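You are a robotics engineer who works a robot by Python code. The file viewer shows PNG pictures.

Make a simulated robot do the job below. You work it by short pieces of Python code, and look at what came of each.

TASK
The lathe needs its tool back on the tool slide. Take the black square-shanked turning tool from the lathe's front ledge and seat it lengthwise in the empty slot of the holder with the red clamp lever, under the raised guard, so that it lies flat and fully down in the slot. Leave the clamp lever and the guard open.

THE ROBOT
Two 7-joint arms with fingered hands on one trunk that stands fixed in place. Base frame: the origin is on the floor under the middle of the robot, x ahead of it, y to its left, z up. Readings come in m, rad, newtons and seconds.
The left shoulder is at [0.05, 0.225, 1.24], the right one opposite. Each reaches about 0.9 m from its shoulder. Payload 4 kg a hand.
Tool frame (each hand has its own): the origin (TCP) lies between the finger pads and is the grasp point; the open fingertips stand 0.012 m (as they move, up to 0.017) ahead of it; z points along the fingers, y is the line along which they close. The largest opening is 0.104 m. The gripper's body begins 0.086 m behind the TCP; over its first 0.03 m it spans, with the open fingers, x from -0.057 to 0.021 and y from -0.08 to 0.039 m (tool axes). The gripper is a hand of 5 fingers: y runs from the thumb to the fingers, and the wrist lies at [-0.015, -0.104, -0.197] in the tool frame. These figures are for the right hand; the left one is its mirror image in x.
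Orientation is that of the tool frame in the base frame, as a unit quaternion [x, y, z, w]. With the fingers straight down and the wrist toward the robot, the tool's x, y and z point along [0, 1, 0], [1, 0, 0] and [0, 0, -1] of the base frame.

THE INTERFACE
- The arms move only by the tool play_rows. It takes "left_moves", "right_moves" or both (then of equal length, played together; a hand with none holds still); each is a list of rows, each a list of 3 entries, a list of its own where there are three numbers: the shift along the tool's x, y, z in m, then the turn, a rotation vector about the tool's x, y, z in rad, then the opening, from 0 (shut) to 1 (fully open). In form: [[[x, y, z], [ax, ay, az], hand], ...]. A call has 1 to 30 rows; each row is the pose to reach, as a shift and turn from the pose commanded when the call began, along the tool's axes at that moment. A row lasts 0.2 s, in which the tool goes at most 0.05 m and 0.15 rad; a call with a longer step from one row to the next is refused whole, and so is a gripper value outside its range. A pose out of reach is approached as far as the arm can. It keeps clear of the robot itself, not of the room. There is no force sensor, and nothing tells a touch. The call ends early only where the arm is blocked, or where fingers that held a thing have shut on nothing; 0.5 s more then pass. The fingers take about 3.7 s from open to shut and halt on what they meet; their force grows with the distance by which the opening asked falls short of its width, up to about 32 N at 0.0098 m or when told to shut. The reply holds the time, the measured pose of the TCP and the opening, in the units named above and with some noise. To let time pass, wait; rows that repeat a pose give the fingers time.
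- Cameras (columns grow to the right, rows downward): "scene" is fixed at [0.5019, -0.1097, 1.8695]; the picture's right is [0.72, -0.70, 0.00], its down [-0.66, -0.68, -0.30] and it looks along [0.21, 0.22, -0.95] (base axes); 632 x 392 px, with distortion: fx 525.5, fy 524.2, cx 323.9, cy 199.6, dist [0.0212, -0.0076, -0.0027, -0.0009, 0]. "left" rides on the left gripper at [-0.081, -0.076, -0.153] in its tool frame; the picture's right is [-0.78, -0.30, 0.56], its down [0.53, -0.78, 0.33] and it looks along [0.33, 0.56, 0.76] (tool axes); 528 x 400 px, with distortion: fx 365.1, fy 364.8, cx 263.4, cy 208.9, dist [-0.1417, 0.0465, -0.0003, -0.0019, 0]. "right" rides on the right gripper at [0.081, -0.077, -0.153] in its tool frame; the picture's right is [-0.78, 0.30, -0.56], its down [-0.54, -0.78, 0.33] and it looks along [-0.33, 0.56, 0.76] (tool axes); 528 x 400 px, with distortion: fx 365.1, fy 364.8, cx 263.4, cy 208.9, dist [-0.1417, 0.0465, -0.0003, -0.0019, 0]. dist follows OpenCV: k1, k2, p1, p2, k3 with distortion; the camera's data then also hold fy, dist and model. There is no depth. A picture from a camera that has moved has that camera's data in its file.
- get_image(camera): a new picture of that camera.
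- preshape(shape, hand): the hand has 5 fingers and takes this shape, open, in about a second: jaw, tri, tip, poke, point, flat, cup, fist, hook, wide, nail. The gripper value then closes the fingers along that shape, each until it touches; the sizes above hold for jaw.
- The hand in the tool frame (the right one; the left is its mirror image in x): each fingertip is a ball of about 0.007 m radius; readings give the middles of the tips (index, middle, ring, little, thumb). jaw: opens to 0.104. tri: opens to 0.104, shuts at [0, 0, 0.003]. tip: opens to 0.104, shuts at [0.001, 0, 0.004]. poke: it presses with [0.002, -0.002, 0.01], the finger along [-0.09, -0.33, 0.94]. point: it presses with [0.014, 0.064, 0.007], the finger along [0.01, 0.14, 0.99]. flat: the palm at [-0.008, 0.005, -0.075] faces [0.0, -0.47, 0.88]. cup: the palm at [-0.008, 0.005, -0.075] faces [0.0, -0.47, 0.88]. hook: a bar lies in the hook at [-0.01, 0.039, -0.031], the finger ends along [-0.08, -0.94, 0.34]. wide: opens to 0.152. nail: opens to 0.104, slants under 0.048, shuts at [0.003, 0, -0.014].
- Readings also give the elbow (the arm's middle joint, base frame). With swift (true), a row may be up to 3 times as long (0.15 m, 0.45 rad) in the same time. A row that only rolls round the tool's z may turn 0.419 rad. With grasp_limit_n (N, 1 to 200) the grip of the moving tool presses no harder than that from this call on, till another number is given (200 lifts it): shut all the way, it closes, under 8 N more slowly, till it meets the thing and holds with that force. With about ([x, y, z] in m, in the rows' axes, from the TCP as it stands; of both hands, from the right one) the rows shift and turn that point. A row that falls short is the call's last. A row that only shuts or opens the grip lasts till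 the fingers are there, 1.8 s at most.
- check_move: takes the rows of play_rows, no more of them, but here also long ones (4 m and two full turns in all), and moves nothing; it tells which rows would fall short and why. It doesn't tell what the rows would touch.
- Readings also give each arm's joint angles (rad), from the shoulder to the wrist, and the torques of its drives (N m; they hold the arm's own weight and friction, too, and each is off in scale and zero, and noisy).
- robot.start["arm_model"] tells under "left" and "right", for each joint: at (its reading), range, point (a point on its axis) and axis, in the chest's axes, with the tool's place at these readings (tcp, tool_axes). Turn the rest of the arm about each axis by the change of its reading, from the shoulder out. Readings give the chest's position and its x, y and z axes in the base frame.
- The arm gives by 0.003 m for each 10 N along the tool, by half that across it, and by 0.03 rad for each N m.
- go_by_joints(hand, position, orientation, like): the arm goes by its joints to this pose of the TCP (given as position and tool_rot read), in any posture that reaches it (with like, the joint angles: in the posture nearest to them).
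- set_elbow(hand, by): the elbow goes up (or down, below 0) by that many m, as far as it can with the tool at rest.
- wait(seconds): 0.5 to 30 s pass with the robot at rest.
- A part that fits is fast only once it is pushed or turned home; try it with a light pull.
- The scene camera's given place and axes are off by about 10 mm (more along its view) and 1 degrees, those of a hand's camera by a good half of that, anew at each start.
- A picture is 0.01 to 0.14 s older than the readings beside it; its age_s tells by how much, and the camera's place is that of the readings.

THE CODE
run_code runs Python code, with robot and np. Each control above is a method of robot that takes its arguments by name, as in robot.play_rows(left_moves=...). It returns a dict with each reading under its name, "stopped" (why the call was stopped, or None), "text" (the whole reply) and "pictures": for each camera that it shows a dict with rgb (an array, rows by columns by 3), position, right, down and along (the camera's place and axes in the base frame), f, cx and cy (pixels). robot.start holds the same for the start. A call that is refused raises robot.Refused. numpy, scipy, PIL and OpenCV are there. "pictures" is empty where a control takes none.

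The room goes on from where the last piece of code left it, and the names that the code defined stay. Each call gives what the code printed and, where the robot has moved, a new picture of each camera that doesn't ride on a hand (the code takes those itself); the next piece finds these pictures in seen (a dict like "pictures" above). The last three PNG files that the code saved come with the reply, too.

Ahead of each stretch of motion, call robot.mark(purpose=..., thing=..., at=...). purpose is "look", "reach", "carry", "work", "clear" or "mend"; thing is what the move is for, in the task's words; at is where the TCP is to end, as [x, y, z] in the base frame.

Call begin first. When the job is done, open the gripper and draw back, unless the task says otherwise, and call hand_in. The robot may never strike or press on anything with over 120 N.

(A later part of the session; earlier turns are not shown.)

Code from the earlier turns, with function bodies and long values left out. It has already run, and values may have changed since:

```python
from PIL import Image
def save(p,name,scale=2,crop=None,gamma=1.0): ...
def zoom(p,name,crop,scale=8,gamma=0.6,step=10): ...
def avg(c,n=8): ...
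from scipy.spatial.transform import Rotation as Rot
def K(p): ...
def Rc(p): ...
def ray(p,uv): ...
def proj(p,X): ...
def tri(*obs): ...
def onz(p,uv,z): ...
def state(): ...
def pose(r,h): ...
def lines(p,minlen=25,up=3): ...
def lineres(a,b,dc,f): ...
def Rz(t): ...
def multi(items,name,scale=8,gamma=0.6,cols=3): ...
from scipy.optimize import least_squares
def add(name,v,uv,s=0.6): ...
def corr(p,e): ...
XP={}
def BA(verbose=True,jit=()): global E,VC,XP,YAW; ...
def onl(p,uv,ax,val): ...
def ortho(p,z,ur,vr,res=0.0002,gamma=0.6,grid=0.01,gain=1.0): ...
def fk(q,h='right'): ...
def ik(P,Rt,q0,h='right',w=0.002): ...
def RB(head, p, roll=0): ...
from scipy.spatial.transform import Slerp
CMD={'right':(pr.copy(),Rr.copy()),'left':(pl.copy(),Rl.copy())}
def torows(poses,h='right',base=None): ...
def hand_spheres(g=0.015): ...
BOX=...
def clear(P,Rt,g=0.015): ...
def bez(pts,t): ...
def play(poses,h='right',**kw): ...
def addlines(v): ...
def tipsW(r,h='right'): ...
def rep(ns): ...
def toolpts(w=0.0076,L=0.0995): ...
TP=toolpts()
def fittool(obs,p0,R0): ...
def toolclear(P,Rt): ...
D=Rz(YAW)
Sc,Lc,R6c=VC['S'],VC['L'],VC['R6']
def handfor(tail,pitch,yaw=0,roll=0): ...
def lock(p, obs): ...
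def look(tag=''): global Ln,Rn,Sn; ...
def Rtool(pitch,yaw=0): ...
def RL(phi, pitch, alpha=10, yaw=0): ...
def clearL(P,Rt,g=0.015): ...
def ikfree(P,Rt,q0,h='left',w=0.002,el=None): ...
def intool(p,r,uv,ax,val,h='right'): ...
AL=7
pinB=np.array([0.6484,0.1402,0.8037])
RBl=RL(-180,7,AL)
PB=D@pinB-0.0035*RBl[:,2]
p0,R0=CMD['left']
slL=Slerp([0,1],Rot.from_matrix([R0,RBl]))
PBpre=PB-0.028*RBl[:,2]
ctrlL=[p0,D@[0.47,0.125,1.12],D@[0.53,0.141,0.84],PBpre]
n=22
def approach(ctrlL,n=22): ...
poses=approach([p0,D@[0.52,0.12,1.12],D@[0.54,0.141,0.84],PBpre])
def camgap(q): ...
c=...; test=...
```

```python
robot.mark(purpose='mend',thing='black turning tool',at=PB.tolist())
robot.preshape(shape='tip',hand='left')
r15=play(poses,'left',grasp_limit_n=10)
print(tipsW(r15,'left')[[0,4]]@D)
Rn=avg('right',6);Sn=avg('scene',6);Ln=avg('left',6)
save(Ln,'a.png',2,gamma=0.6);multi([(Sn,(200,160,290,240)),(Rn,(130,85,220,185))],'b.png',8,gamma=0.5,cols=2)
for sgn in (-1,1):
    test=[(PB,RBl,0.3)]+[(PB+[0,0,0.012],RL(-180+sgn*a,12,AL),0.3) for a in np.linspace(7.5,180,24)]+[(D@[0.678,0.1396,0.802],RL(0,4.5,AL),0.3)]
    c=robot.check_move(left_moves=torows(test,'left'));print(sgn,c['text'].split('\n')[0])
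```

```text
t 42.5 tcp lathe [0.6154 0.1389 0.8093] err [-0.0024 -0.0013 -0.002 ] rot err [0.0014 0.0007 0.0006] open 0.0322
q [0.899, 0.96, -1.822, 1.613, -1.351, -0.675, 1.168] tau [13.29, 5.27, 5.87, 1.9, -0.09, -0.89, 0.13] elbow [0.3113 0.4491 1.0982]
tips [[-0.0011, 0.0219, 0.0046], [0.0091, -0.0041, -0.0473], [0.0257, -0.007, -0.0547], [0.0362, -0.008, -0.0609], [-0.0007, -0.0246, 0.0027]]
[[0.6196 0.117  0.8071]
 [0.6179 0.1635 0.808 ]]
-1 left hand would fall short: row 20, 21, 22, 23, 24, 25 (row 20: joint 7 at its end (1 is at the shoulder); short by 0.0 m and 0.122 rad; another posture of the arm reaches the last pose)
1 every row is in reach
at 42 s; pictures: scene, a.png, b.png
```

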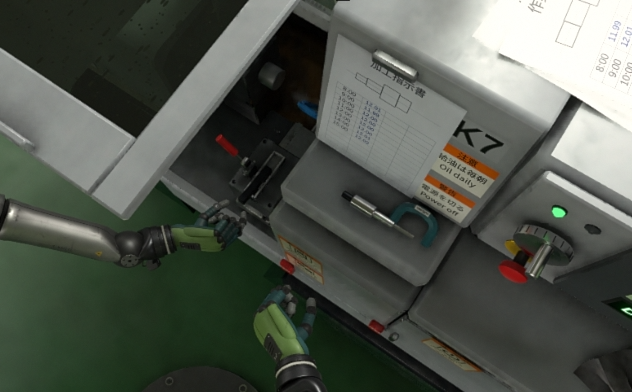

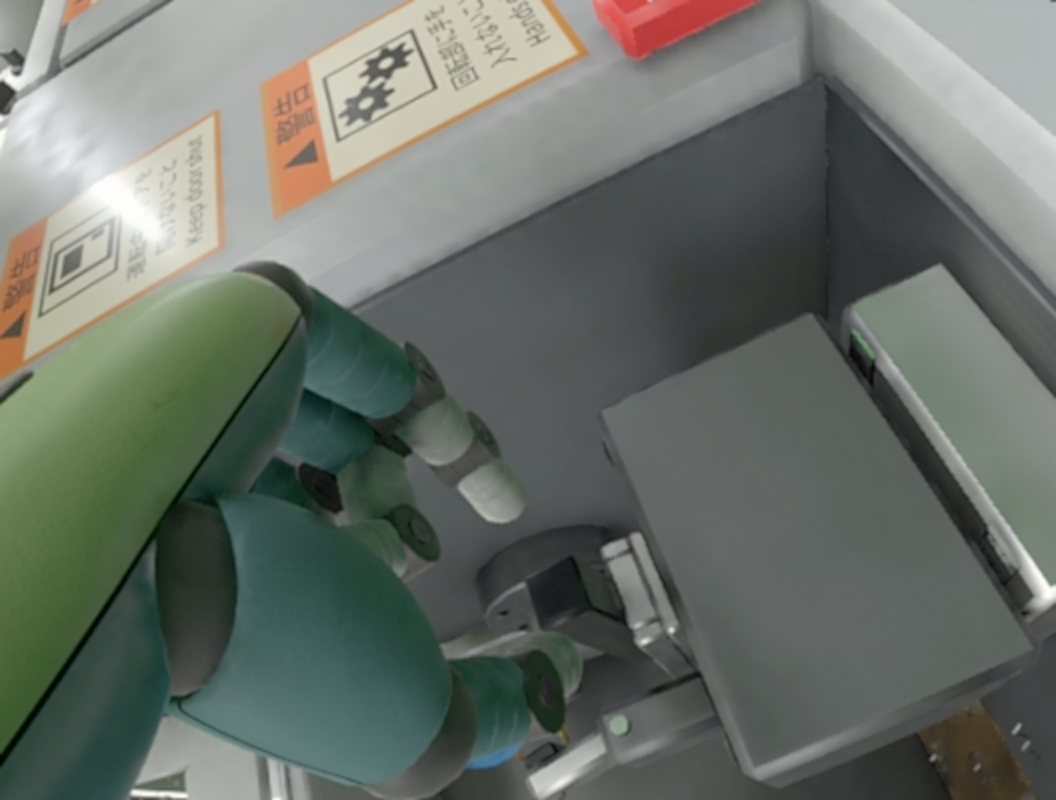

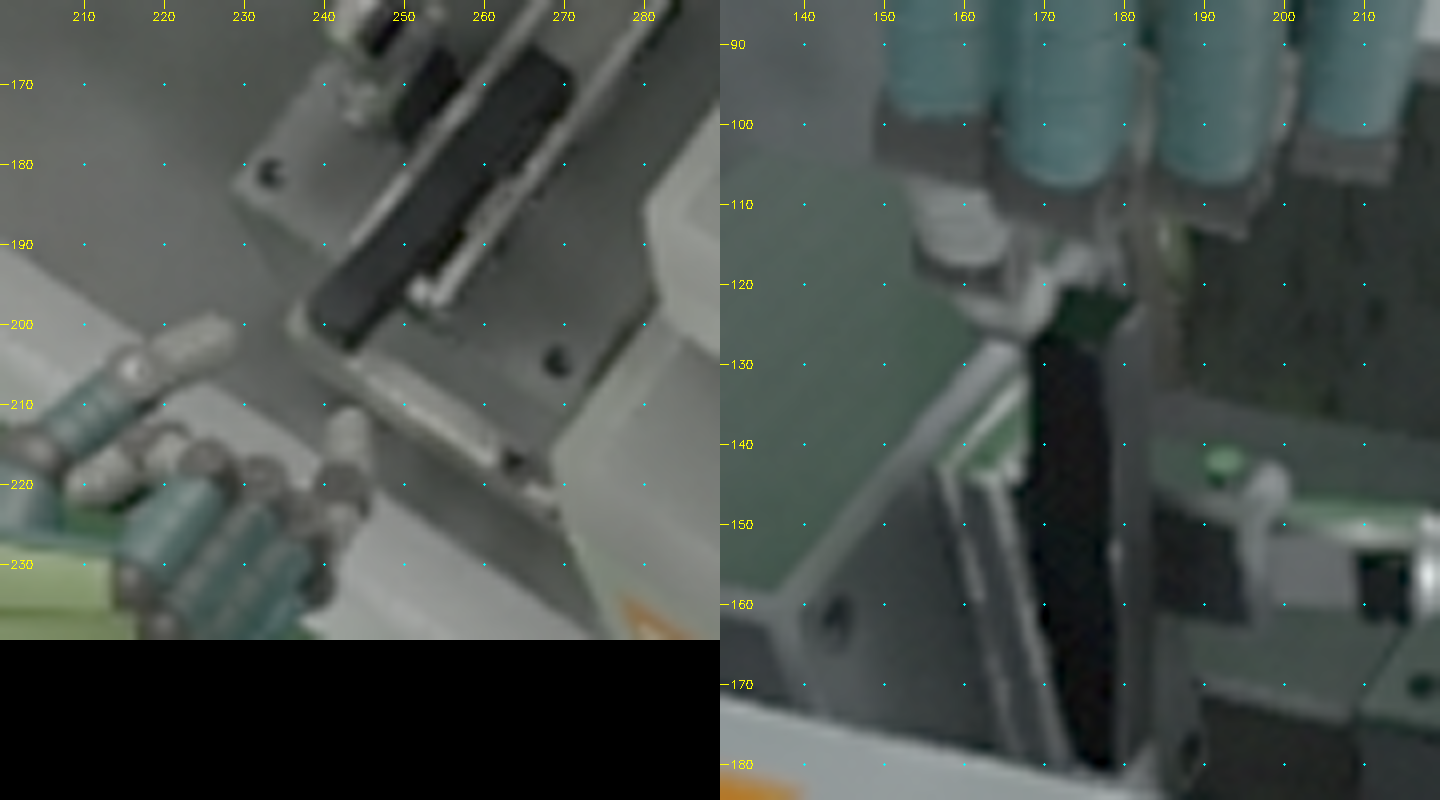

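```python
for nn in (22,24,27):
  for pt in (7,12,16):
    test=[(PB,RBl,0.3)]+[(PB+[0,0,0.012],RL(-180+a,pt,AL),0.3) for a in np.linspace(180/nn,180,nn)]+[(D@[0.678,0.1396,0.802],RL(0,4.5,AL),0.3)]
    c=robot.check_move(left_moves=torows(test,'left'));print(nn,pt,c['text'].split('\n')[0][:150])
zoom(Ln,'a.png',(215,215,355,365),7,gamma=0.5)
Lnc=corr(Ln,E['left'])
for nme in ['rim near-left','rim near-right','hole near-left','hole near-right','lab2 tl']: print(nme,proj(Lnc,XP[nme]))
tw=tipsW(r15,'left')[[0,4]];print(proj(Lnc,tw),proj(Sc,tw),proj(corr(Rn,E['right']),tw))
```

```text
22 7 every row is in reach
22 12 every row is in reach
22 16 every row is in reach
24 7 every row is in reach
24 12 every row is in reach
24 16 every row is in reach
27 7 every row is in reach
27 12 every row is in reach
27 16 every row is in reach
rim near-left [[314.9095 325.0012]]
rim near-right [[296.057  275.2404]]
hole near-left [[364.8585 377.9073]]
hole near-right [[302.4501 228.3706]]
lab2 tl [[133.6627 109.7666]]
[[248.8808 247.9039]
 [273.4995 334.7894]] [[244.0436 214.0281]
 [225.9584 202.9012]] [[165.2453 122.0032]
 [182.4835 101.2646]]
at 42 s; pictures: scene, a.png
```

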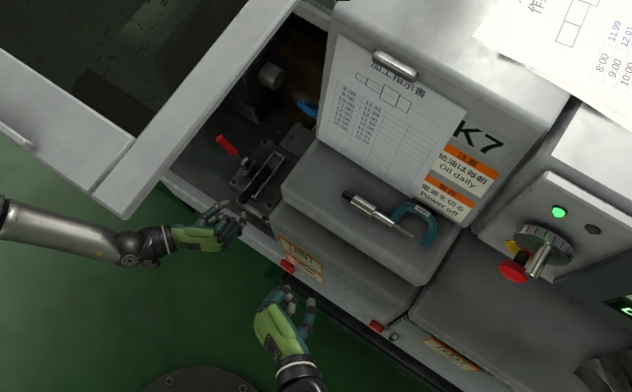

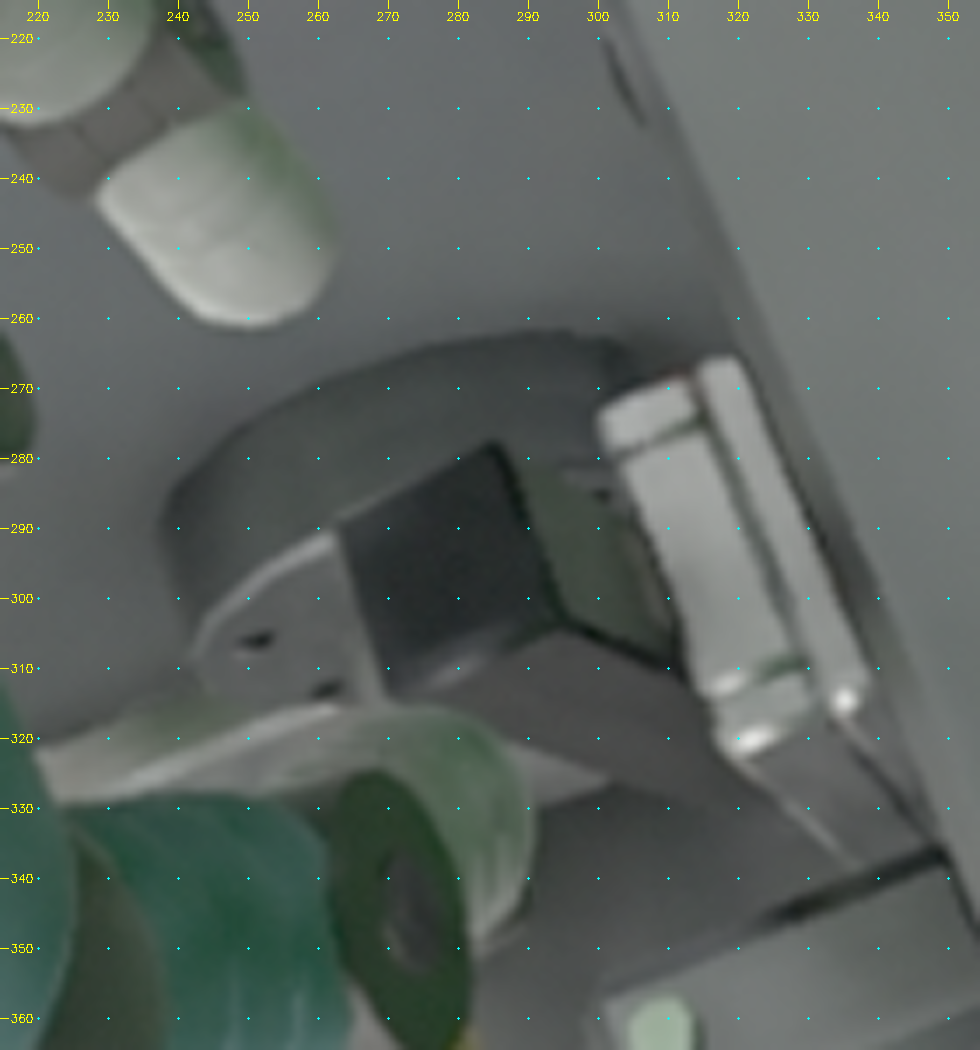

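```python
tc=onl(Lnc,(278.2,296.2),0,0.6365);ti=onl(Lnc,(250.5,248.5),0,0.6196);tt=onl(Lnc,(275.5,331.5),0,0.618)
print(tc,ti,tt)
goal=tc+np.array([0.012,0,-0.0015-0.0008]);delta=goal-(ti+tt)/2
print('by picture',delta,'by readings',pinB-tw.mean(0)@D)
delta=0.5*(delta+pinB-tw.mean(0)@D)
pa,Ra=pose(r15,'left');p0,R0=CMD['left']
PB2=pa+D@delta+0.5*(p0-pa);n=6
r16=play([(p0+(PB2-p0)*np.sin(i/n*np.pi/2),R0,0.3-0.05*i/n) for i in range(1,n+1)],'left')
tw=tipsW(r16,'left')[[0,4]];print(tw@D)
def lookL():
    global Rn,Sn,Ln
    Rn=avg('right',3);Sn=avg('scene',3);Ln=avg('left',3)
    zoom(Ln,'a.png',(200,215,350,375),7,gamma=0.5);multi([(Sn,(205,140,295,230)),(Rn,(130,90,220,200))],'b.png',8,gamma=0.5,cols=2)
lookL()
```

```text
[0.6365 0.1408 0.8042] [0.6196 0.1177 0.8064] [0.618  0.1624 0.8067]
by picture [ 0.0297  0.0007 -0.0046] by readings [ 0.0297 -0.0001 -0.0038]
t 43.8 tcp lathe [0.645  0.1393 0.8053] err [-0.0014 -0.0006 -0.0008] rot err [ 0.0016 -0.0009  0.0032] open 0.0273
q [0.935, 0.915, -1.84, 1.513, -1.386, -0.649, 1.257] tau [14.01, 5.24, 6.45, 1.69, -0.08, -1.02, 0.12] elbow [0.3226 0.4375 1.1001]
tips [[0.0003, 0.0214, 0.0043], [0.0091, -0.0041, -0.0473], [0.0237, -0.0069, -0.056], [0.0362, -0.008, -0.0609], [-0.0001, -0.0208, 0.0036]]
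[[0.6493 0.1179 0.8045]
 [0.6484 0.1601 0.8044]]
at 44 s; pictures: scene, a.png, b.png
```

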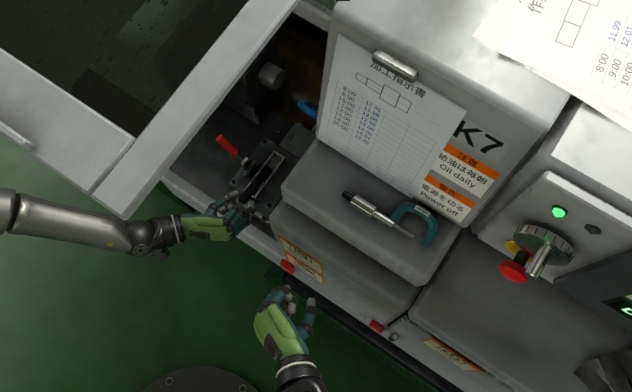

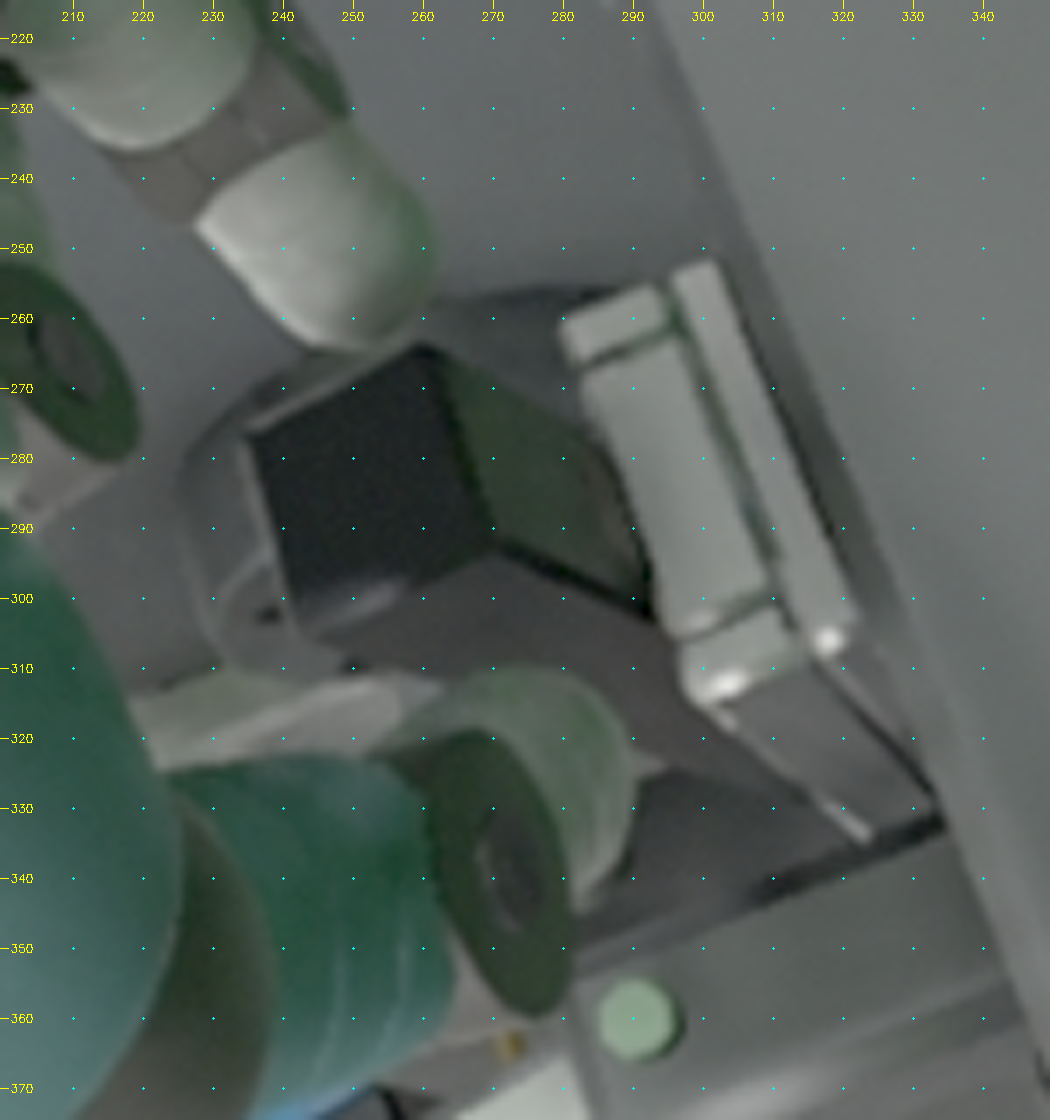

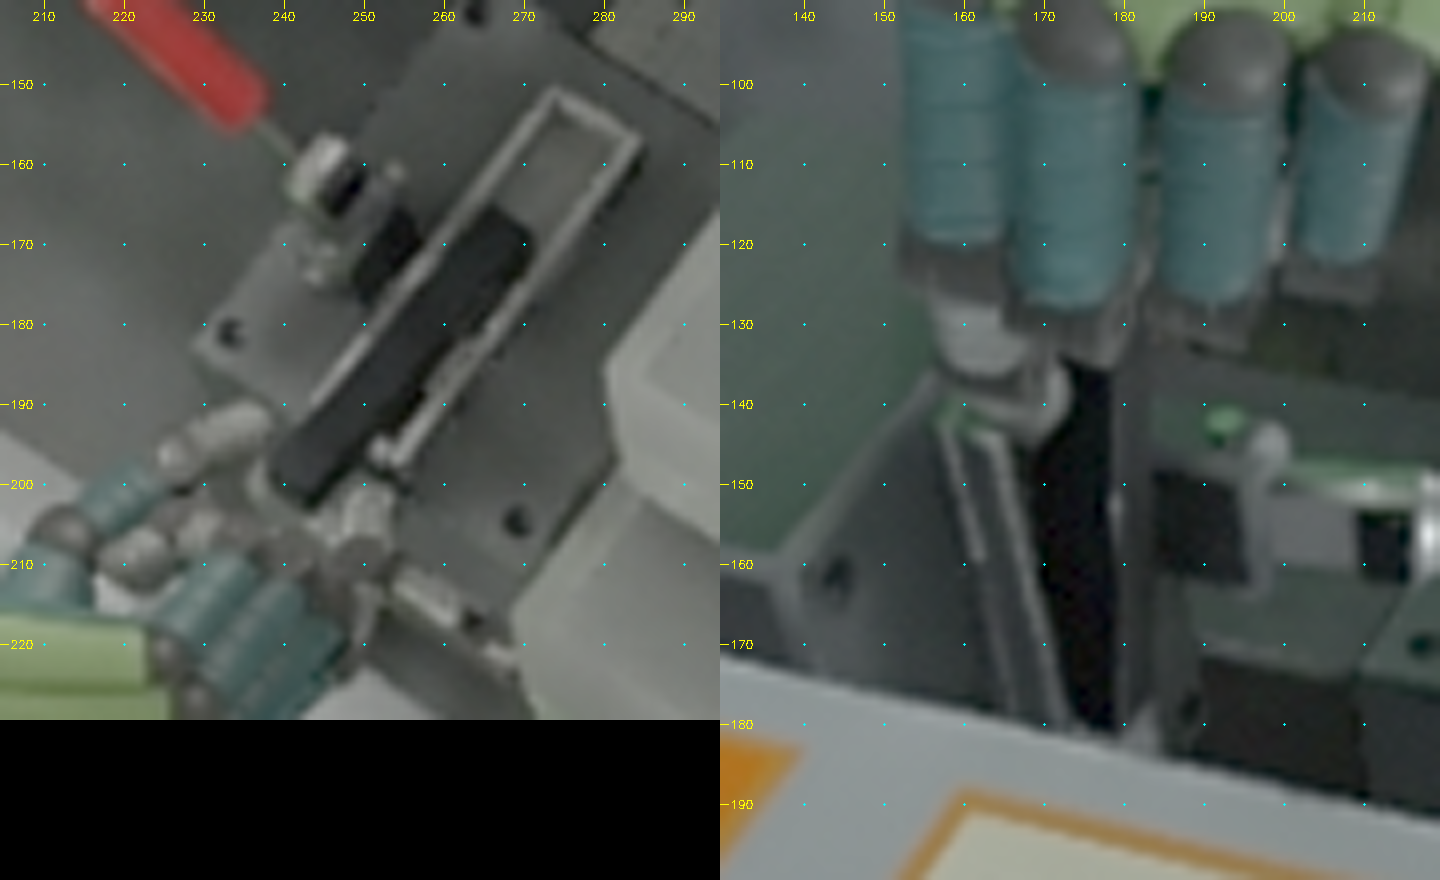

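```python
p0,R0=CMD['left']
r17=play([(p0,R0,0.0)],'left',grasp_limit_n=14)
tw=tipsW(r17,'left')[[0,4]];print(tw@D)
lookL()
pin0=(p0+0.0035*R0[:,2])@D
def rollpose(a,lift,pt,yaw=0):
    Rt=RL(-180+a,pt,AL,yaw);return (D@(pin0+[0,0,lift])-0.0035*Rt[:,2],Rt,0.0)
h1=[rollpose(0,0.003,8),rollpose(3,0.006,9)]+[rollpose(a,0.008,10) for a in (9,17,25,33,41,49,57,65,73,81,87,90)]
h2=[rollpose(90+a,0.008,10) for a in (3,9,17,25,33,41,49,57,65,73,81,87,90)]
print(robot.check_move(left_moves=torows(h1+h2+[(D@[0.678,0.1396,0.802],RL(0,4.5,AL),0)],'left'))['text'])
```

```text
t 45.3 tcp lathe [0.6447 0.1389 0.8055] err [-0.0016 -0.001  -0.0006] rot err [0.003  0.0005 0.0018] open 0.0101
q [0.937, 0.915, -1.84, 1.515, -1.386, -0.649, 1.257] tau [14.04, 5.91, 6.13, 1.53, -0.07, -1.05, 0.08] elbow [0.3226 0.4375 1.1001]
tips [[-0.0007, 0.0104, 0.0039], [0.0086, -0.003, -0.0535], [0.0247, -0.0071, -0.0614], [0.0355, -0.0073, -0.0659], [-0.0002, -0.0139, 0.0036]]
[[0.6483 0.1285 0.8038]
 [0.6481 0.1528 0.8045]]
every row is in reach
left fingertips at the last pose, as now bent (base frame): [[0.639, 0.28, 0.803], [0.587, 0.255, 0.791], [0.58, 0.25, 0.774], [0.576, 0.249, 0.763], [0.643, 0.256, 0.802]]
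at 45 s; pictures: scene, a.png, b.png
```

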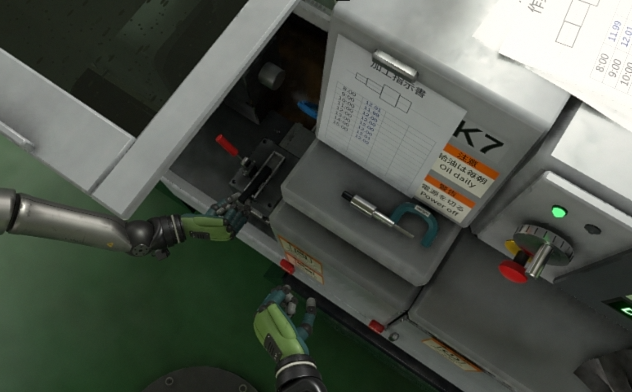

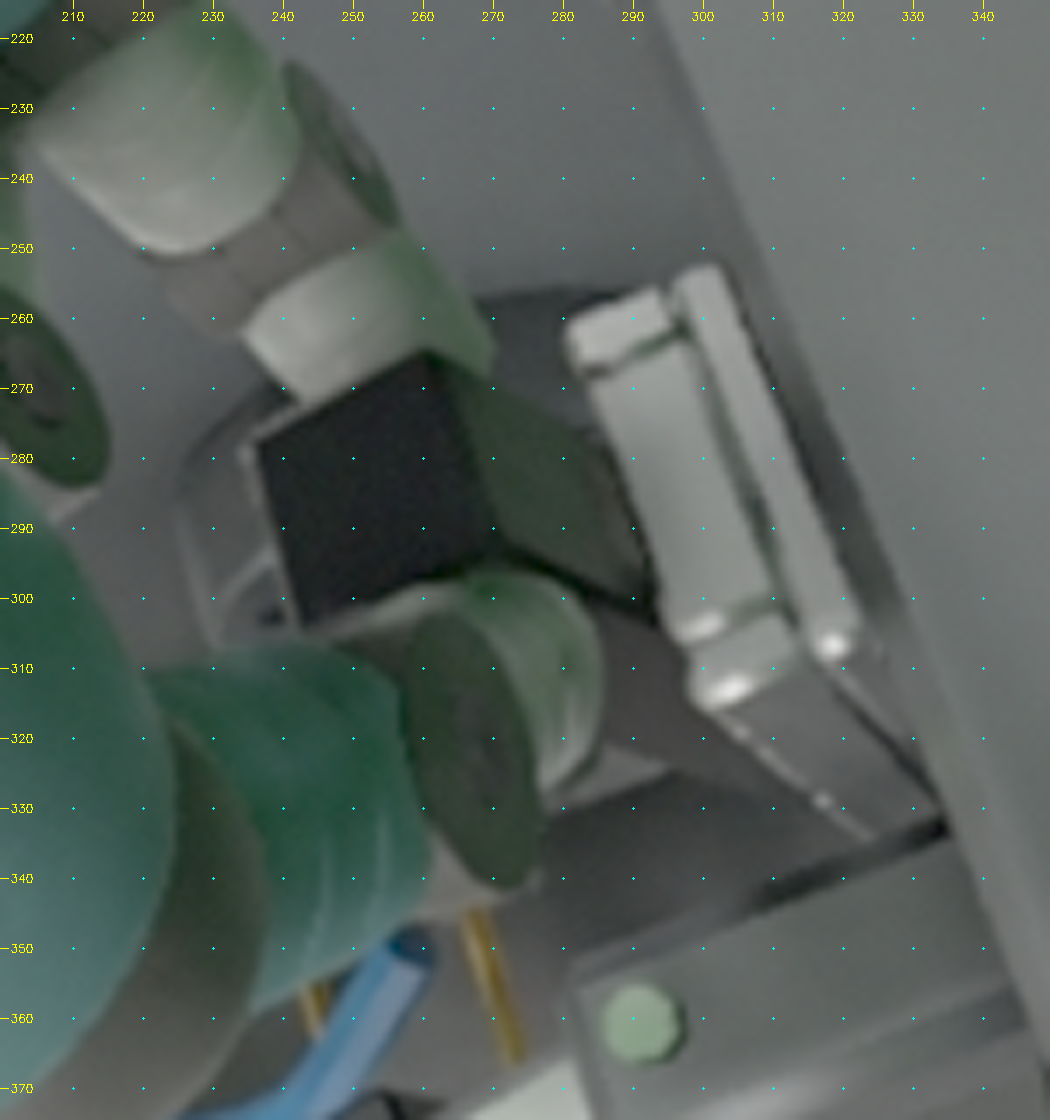

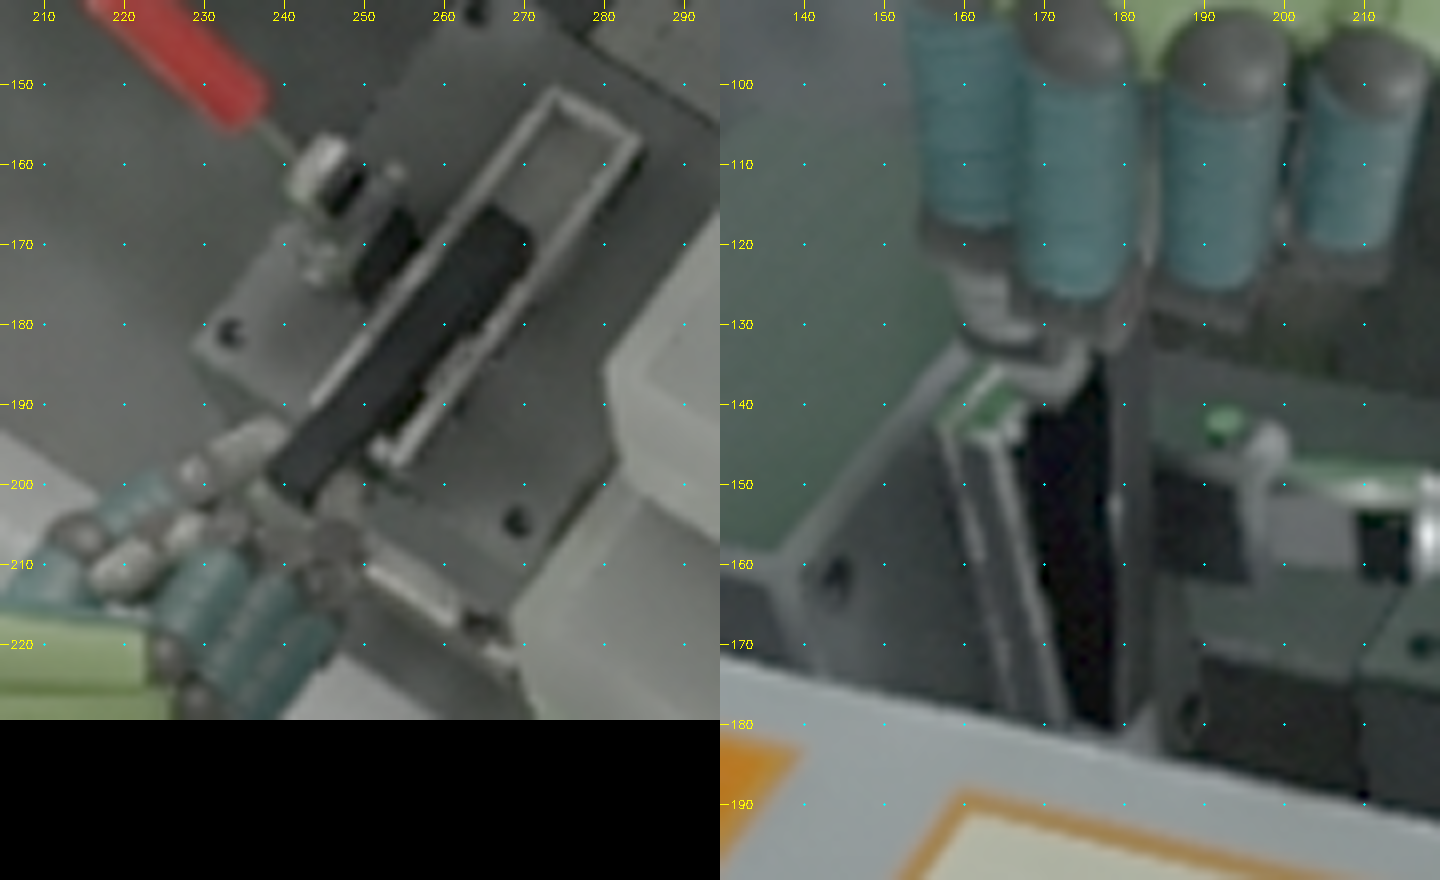

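```python
robot.mark(purpose='mend',thing='black turning tool',at=h2[-1][0].tolist())
r18=play(h1,'left')
print(tipsW(r18,'left')[[0,4]]@D)
lookL();save(Ln,'c.png',2,gamma=0.6)
print(robot.check_move(left_moves=torows(h2+[(D@[0.678,0.1396,0.802],RL(0,4.5,AL),0)],'left'))['text'])
```

```text
t 48.6 tcp lathe [0.6466 0.1387 0.8135] err [ 0.0003 -0.0007 -0.0003] rot err [ 0.0052  0.0007 -0.0034] open 0.0103
q [1.438, 0.567, -2.306, 1.651, 0.408, -1.028, -1.012] tau [19.03, 0.16, 5.85, -0.06, -0.59, -0.76, 0.14] elbow [0.4196 0.3244 1.1879]
tips [[-0.0007, 0.0104, 0.0039], [0.0081, -0.0025, -0.0592], [0.0251, -0.0051, -0.066], [0.0377, -0.0052, -0.0705], [-0.0002, -0.0139, 0.0036]]
[[0.6485 0.14   0.8026]
 [0.6525 0.1393 0.8266]]
every row is in reach
left fingertips at the last pose, as now bent (base frame): [[0.639, 0.281, 0.803], [0.58, 0.256, 0.791], [0.575, 0.251, 0.774], [0.57, 0.251, 0.761], [0.643, 0.256, 0.802]]
at 49 s; pictures: scene, a.png, b.png, c.png
```

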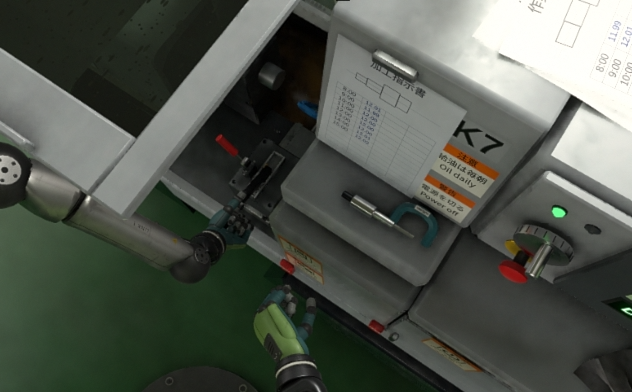

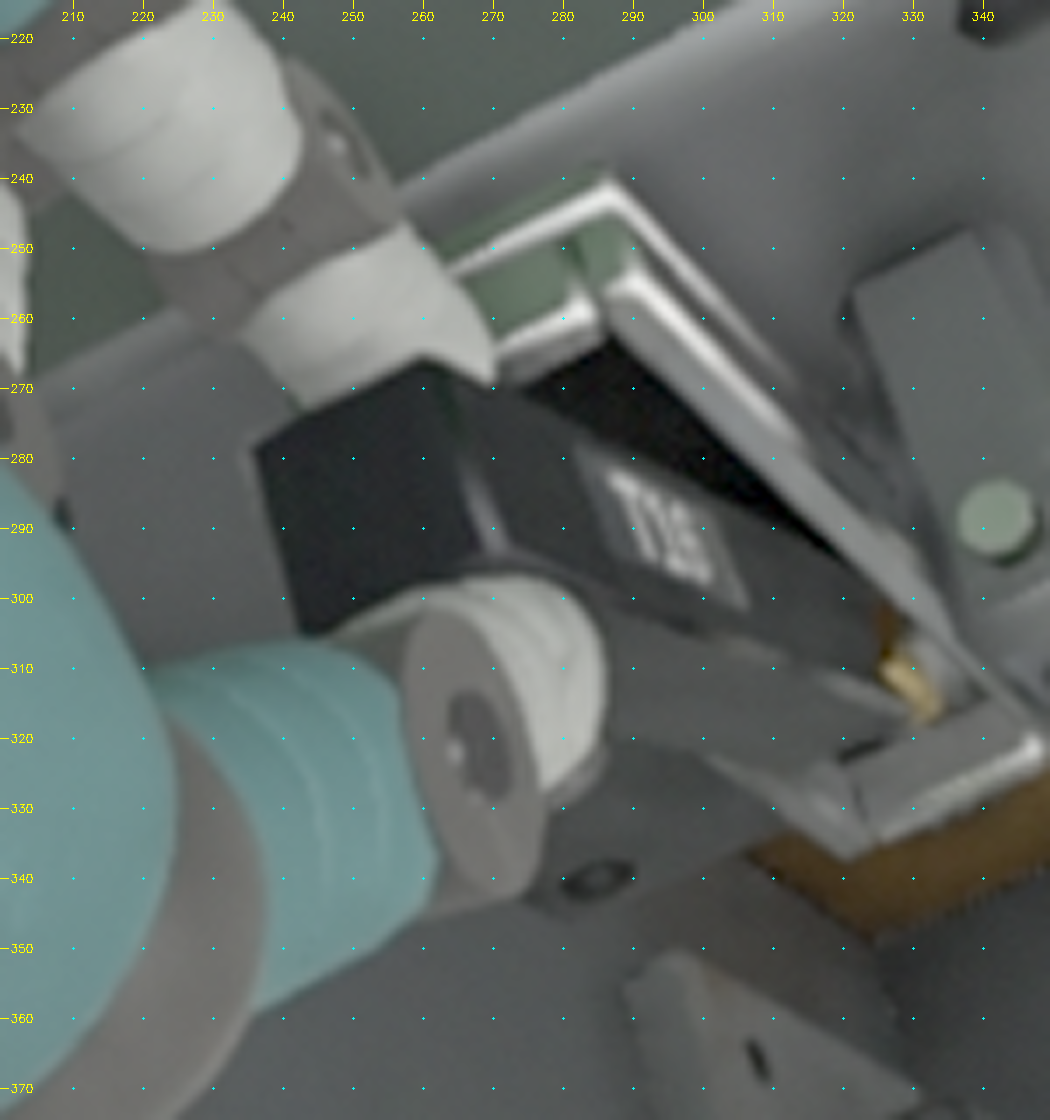

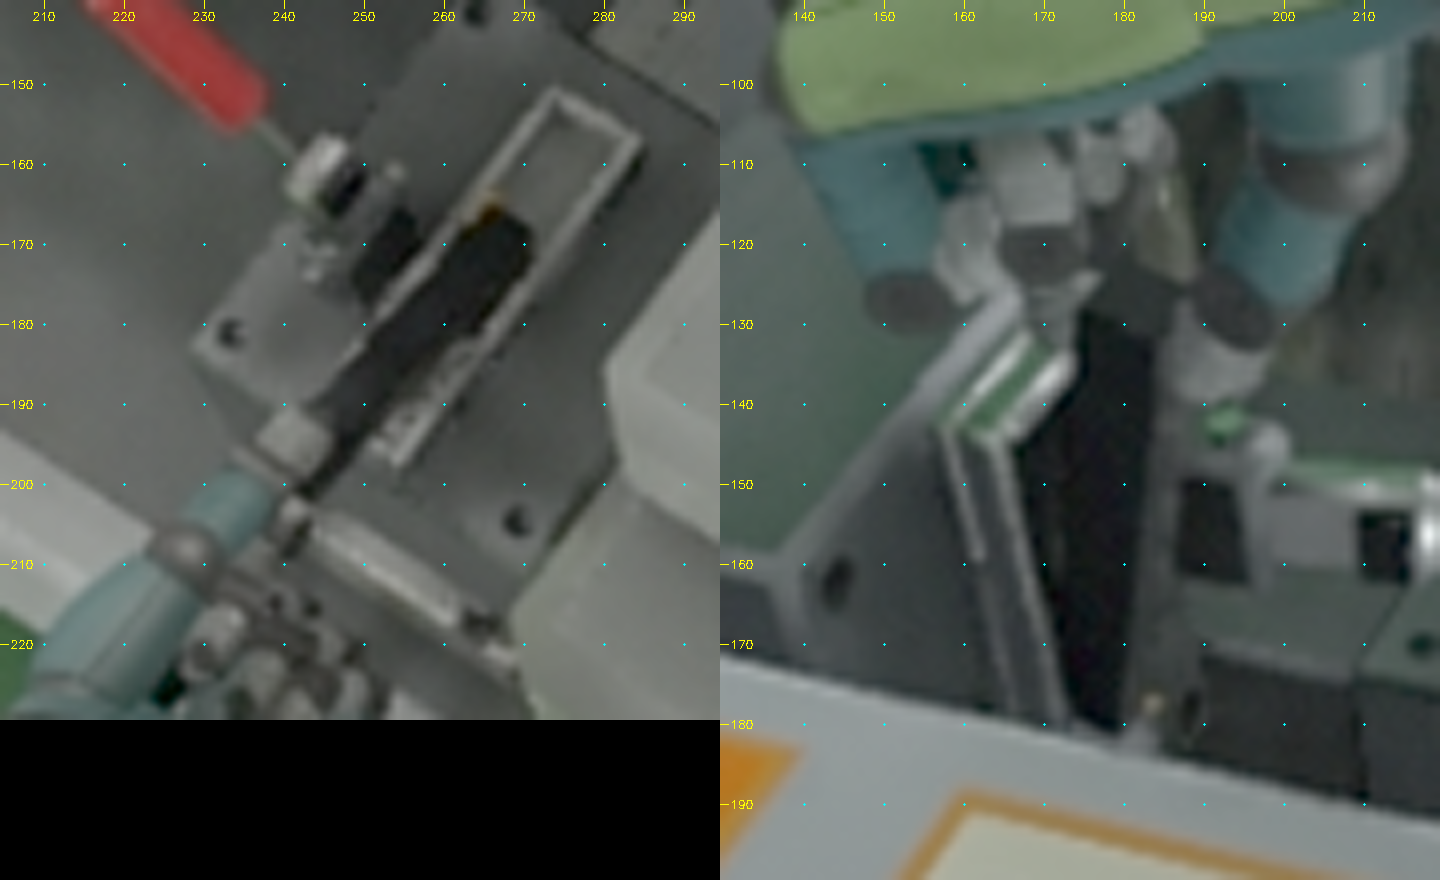

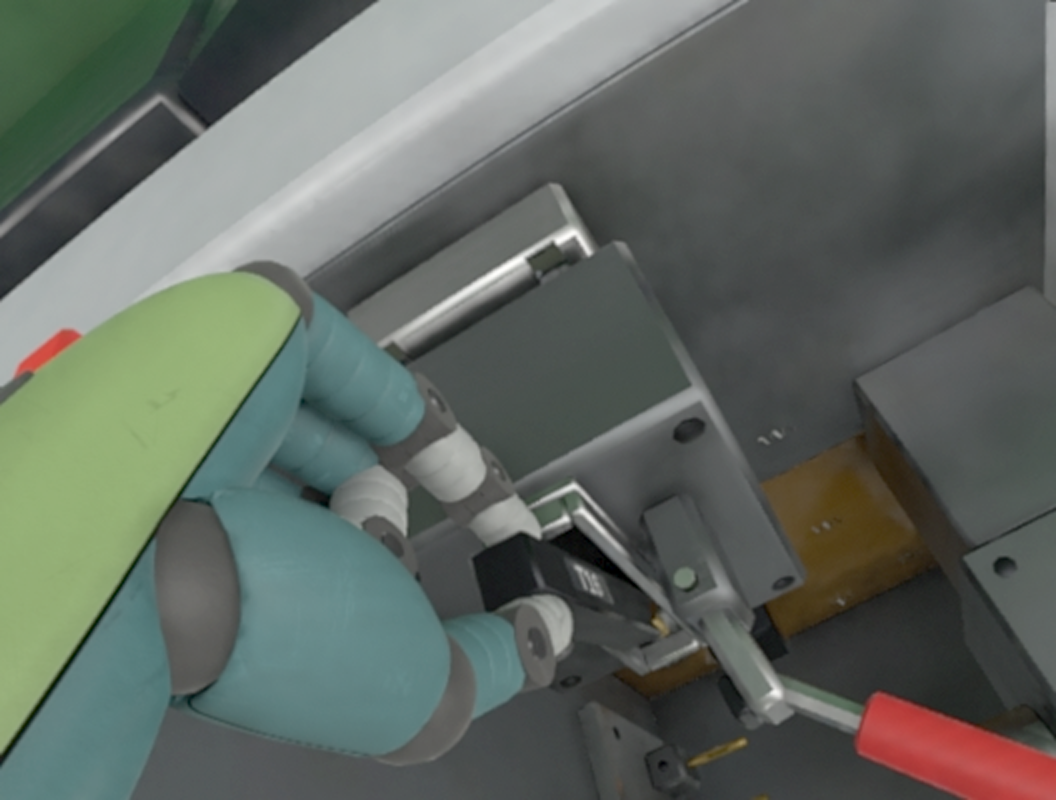

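```python
r19=play(h2,'left')
tw=tipsW(r19,'left')[[0,4]];print(tw@D)
lookL();save(Ln,'c.png',2,gamma=0.6)
```

```text
t 51.7 tcp lathe [0.6468 0.1392 0.8132] err [ 0.0006 -0.0007 -0.0002] rot err [ 0.0006 -0.0027  0.0006] open 0.0098
q [1.079, 0.279, -2.246, 1.189, 0.133, -1.84, -2.218] tau [17.53, 0.15, 4.15, -0.74, -0.72, -1.24, 0.1] elbow [0.3978 0.2339 1.0694]
tips [[-0.0007, 0.0104, 0.0039], [0.0081, -0.0025, -0.0592], [0.0251, -0.0051, -0.066], [0.0377, -0.0052, -0.0705], [-0.0002, -0.0139, 0.0036]]
[[0.6507 0.1496 0.8137]
 [0.6504 0.1253 0.8132]]
at 52 s; pictures: scene, a.png, b.png, c.png
```

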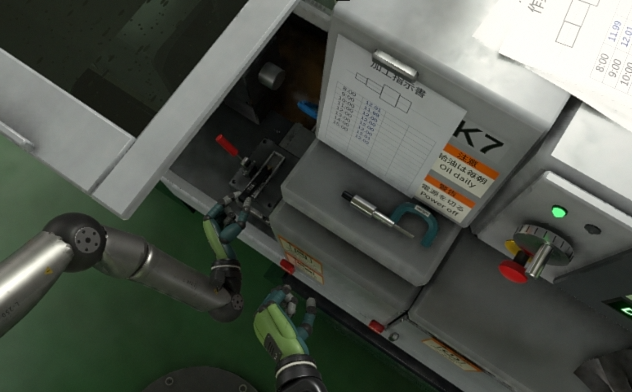

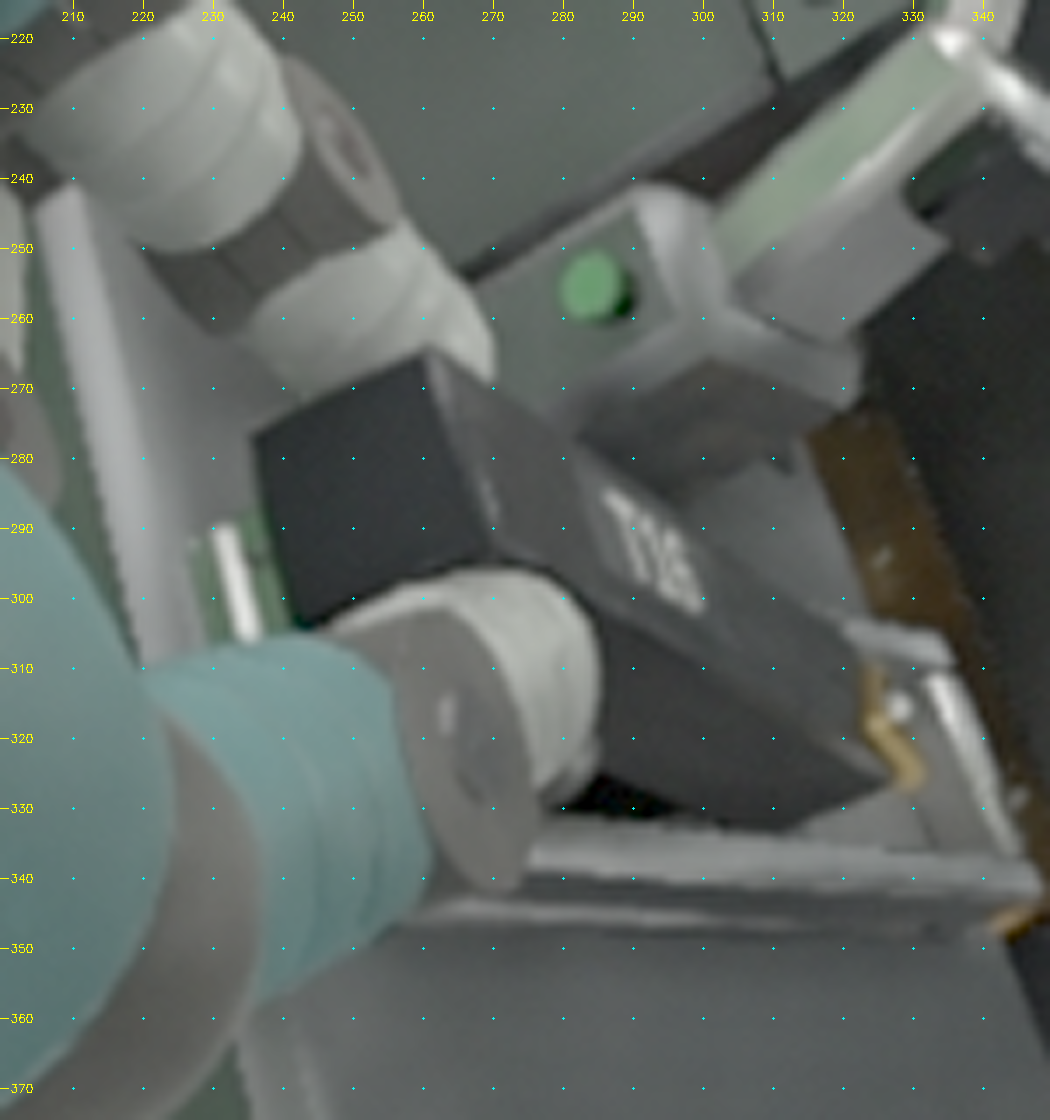

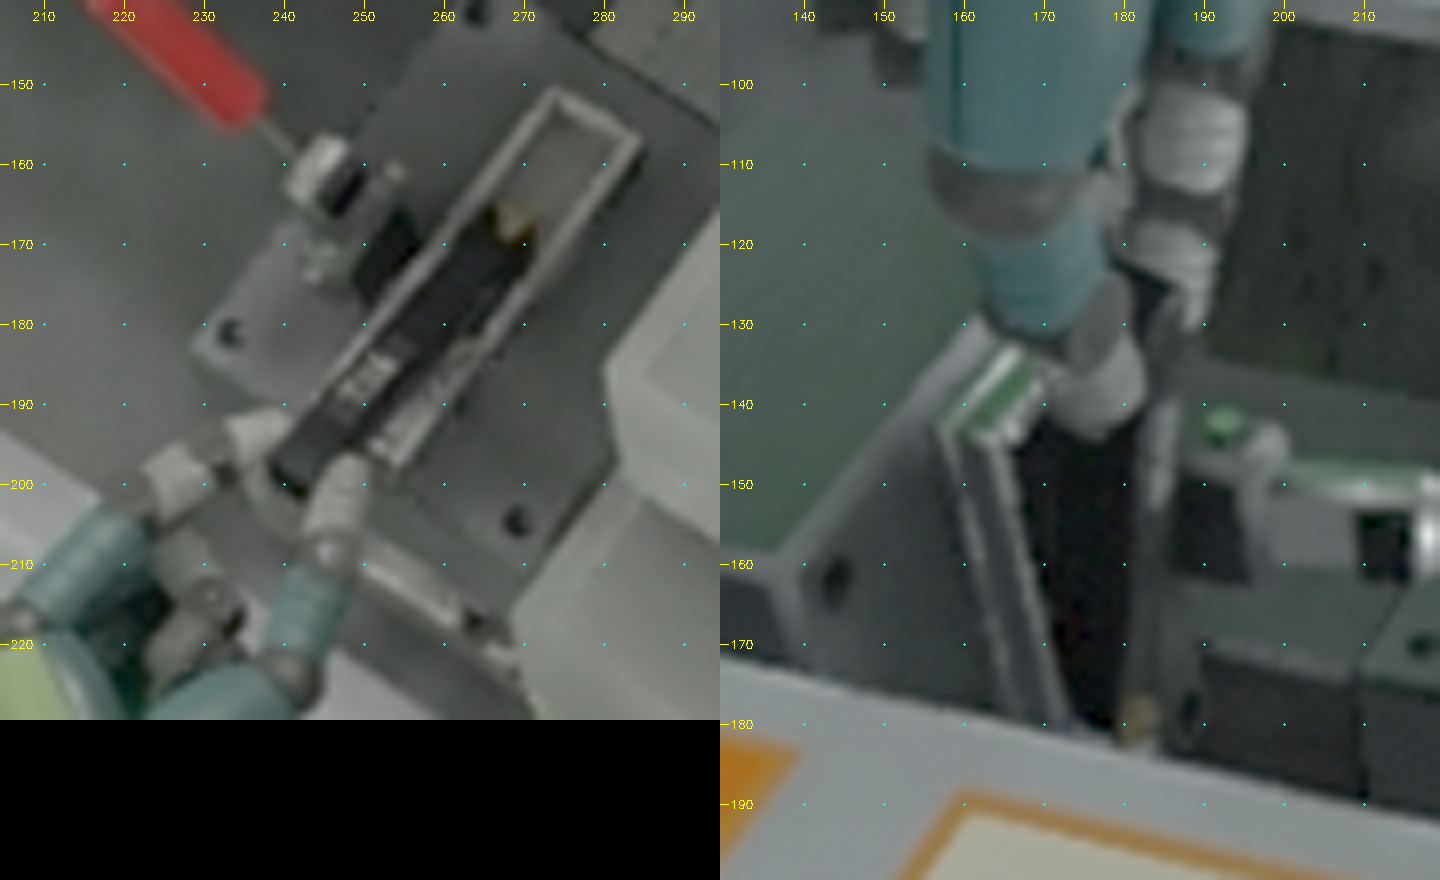

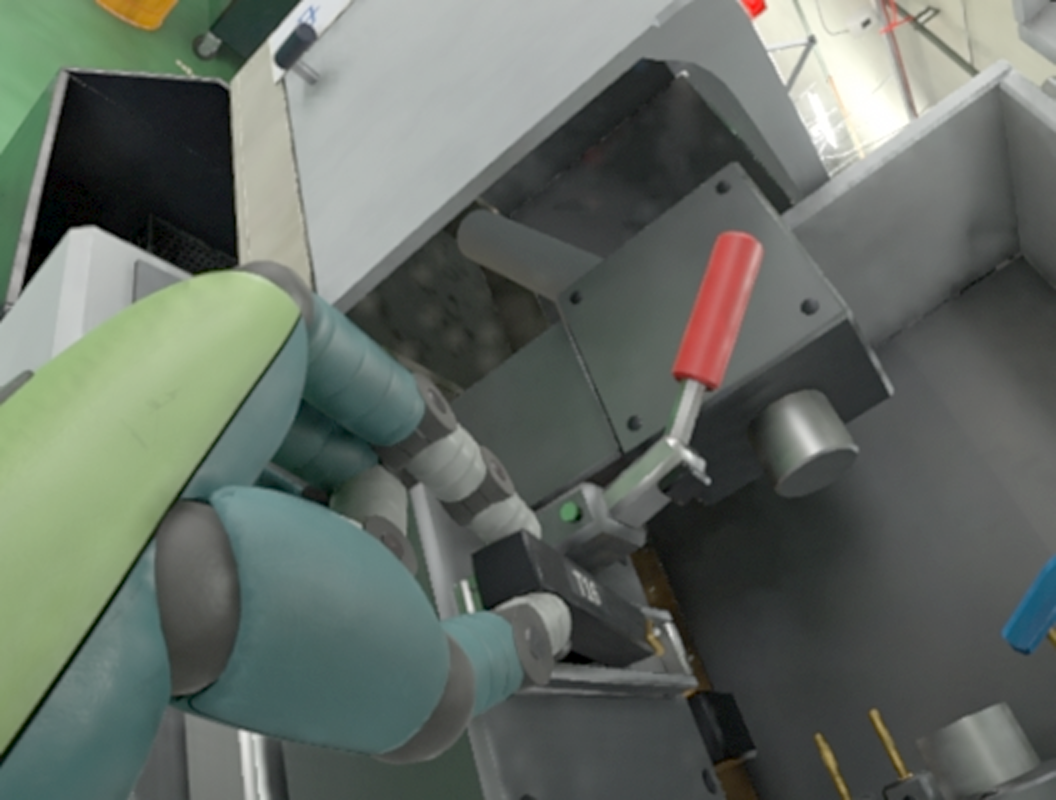

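```python
Lnc=corr(Ln,E['left'])
for nme in ['rim far-left','rim far-right','hole far-right']: print(nme,proj(Lnc,XP[nme]))
def lockL(p,obs):
    def f(e):
        c=corr(p,E['left']+e)
        return np.r_[np.concatenate([(proj(c,XP[n])[0]-uv)/s for n,uv,s in obs]),e/[0.004,0.004,0.004,0.0015,0.0015,0.002]]
    s=least_squares(f,np.zeros(6),x_scale=0.001);print('lock',s.fun.round(1));return corr(p,E['left']+s.x)
Lnc=lockL(Ln,[('rim far-left',(334.5,305),1),('rim far-right',(349,342),1),('hole far-right',(354.5,390),1)])
tp,tR=fittool([(Lnc,'tbl',(235,277),1),(Lnc,'ttl',(261.3,264),1),(Lnc,'ttr',(271,293.5),1),(Lnc,'tbr',(243,305.5),1),(Lnc,'htr',(326,326),1),(Lnc,'label',(293,293.5),1),(Lnc,'insert',(326.5,317),1),(Sc,'insert',(268.3,167),0.5),(Sc,'label',(250.3,186.3),0.5),(Sc,'ttl',(237.8,197.8),1)],D@[0.637,0.139,0.815],Rtool(12))
print('tips in tool',(tw-tp)@tR)
for k in ('tbl','tbr','hbl','hbr'): print(k,(tp+tR@TP[k])@D)
print(onl(Sc,(268.3,167),2,0.804))
```

```text
rim far-left [[330.4592 303.9766]]
rim far-right [[345.8073 341.5524]]
hole far-right [[351.5127 389.0992]]
lock [-0.9 -0.4  0.1  0.3  0.3 -0.1  0.1 -0.8  0.1 -1.  -0.2  0.2]
tail [0.6403 0.1394 0.8147] head [0.7372 0.1401 0.7925] yaw,pitch(down),roll [ 0.4366 12.9036  0.7968] res [-0.8 -0.2  0.9 -0.3  0.5 -0.3 -0.9  0.8  1.3  0.3 -0.   0.2 -1.3 -0.5  0.1 -0.2  0.1  0.5  0.  -1.7]
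tips in tool [[ 0.0105  0.0102  0.0012]
 [ 0.0101 -0.0141  0.001 ]]
tbl [0.6385 0.1471 0.8074]
tbr [0.6386 0.1319 0.8072]
hbl [0.7355 0.1478 0.7852]
hbr [0.7356 0.1326 0.785 ]
[0.7355 0.1377 0.804 ]
at 52 s; pictures: none, as the robot has not moved
```

```python
p0,R0=CMD['left'];pin1=(p0+0.0035*R0[:,2])@D
offs=[(0.002,0,9.8),(0.007,-0.001,9.2),(0.014,-0.002,8.5),(0.021,-0.003,7.8),(0.027,-0.004,7.0),(0.0305,-0.005,6.5),(0.0315,-0.007,6),(0.0315,-0.0095,5.5),(0.0315,-0.0115,5)]
poses=[]
for a,b,pt in offs:
    Rt=RL(0,pt,AL);poses.append((D@(pin1+[a,0.0005*a/0.03,b])-0.0035*Rt[:,2],Rt,0.0))
c=robot.check_move(left_moves=torows(poses,'left'));print(c['text'].split('\n')[0])
assert c['text'].startswith('every')
robot.mark(purpose='carry',thing='black turning tool',at=poses[-1][0].tolist())
r20=play(poses,'left')
tw=tipsW(r20,'left')[[0,4]];print(tw@D)
lookL();Image.fromarray(ortho(corr(Sn,E['scene']),0.797,(0.635,0.795),(0.09,0.21),gain=1.5)).save('c.png')
```

```text
every row is in reach
t 53.8 tcp lathe [0.6784 0.1415 0.8013] err [ 0.0007  0.0011 -0.0003] rot err [-0.0004  0.0023 -0.0008] open 0.0102
q [0.988, 0.216, -2.185, 0.923, 0.037, -1.733, -2.21] tau [17.93, -0.1, 3.87, -1.16, -0.64, -0.99, 0.09] elbow [0.3824 0.2157 1.0401]
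tips [[-0.0007, 0.0124, 0.0033], [0.0081, -0.0025, -0.0592], [0.0251, -0.0051, -0.066], [0.0377, -0.0052, -0.0705], [-0.0016, -0.0129, 0.0028]]
[[0.6817 0.1539 0.8021]
 [0.6812 0.1286 0.803 ]]
at 54 s; pictures: scene, a.png, b.png, c.png
```

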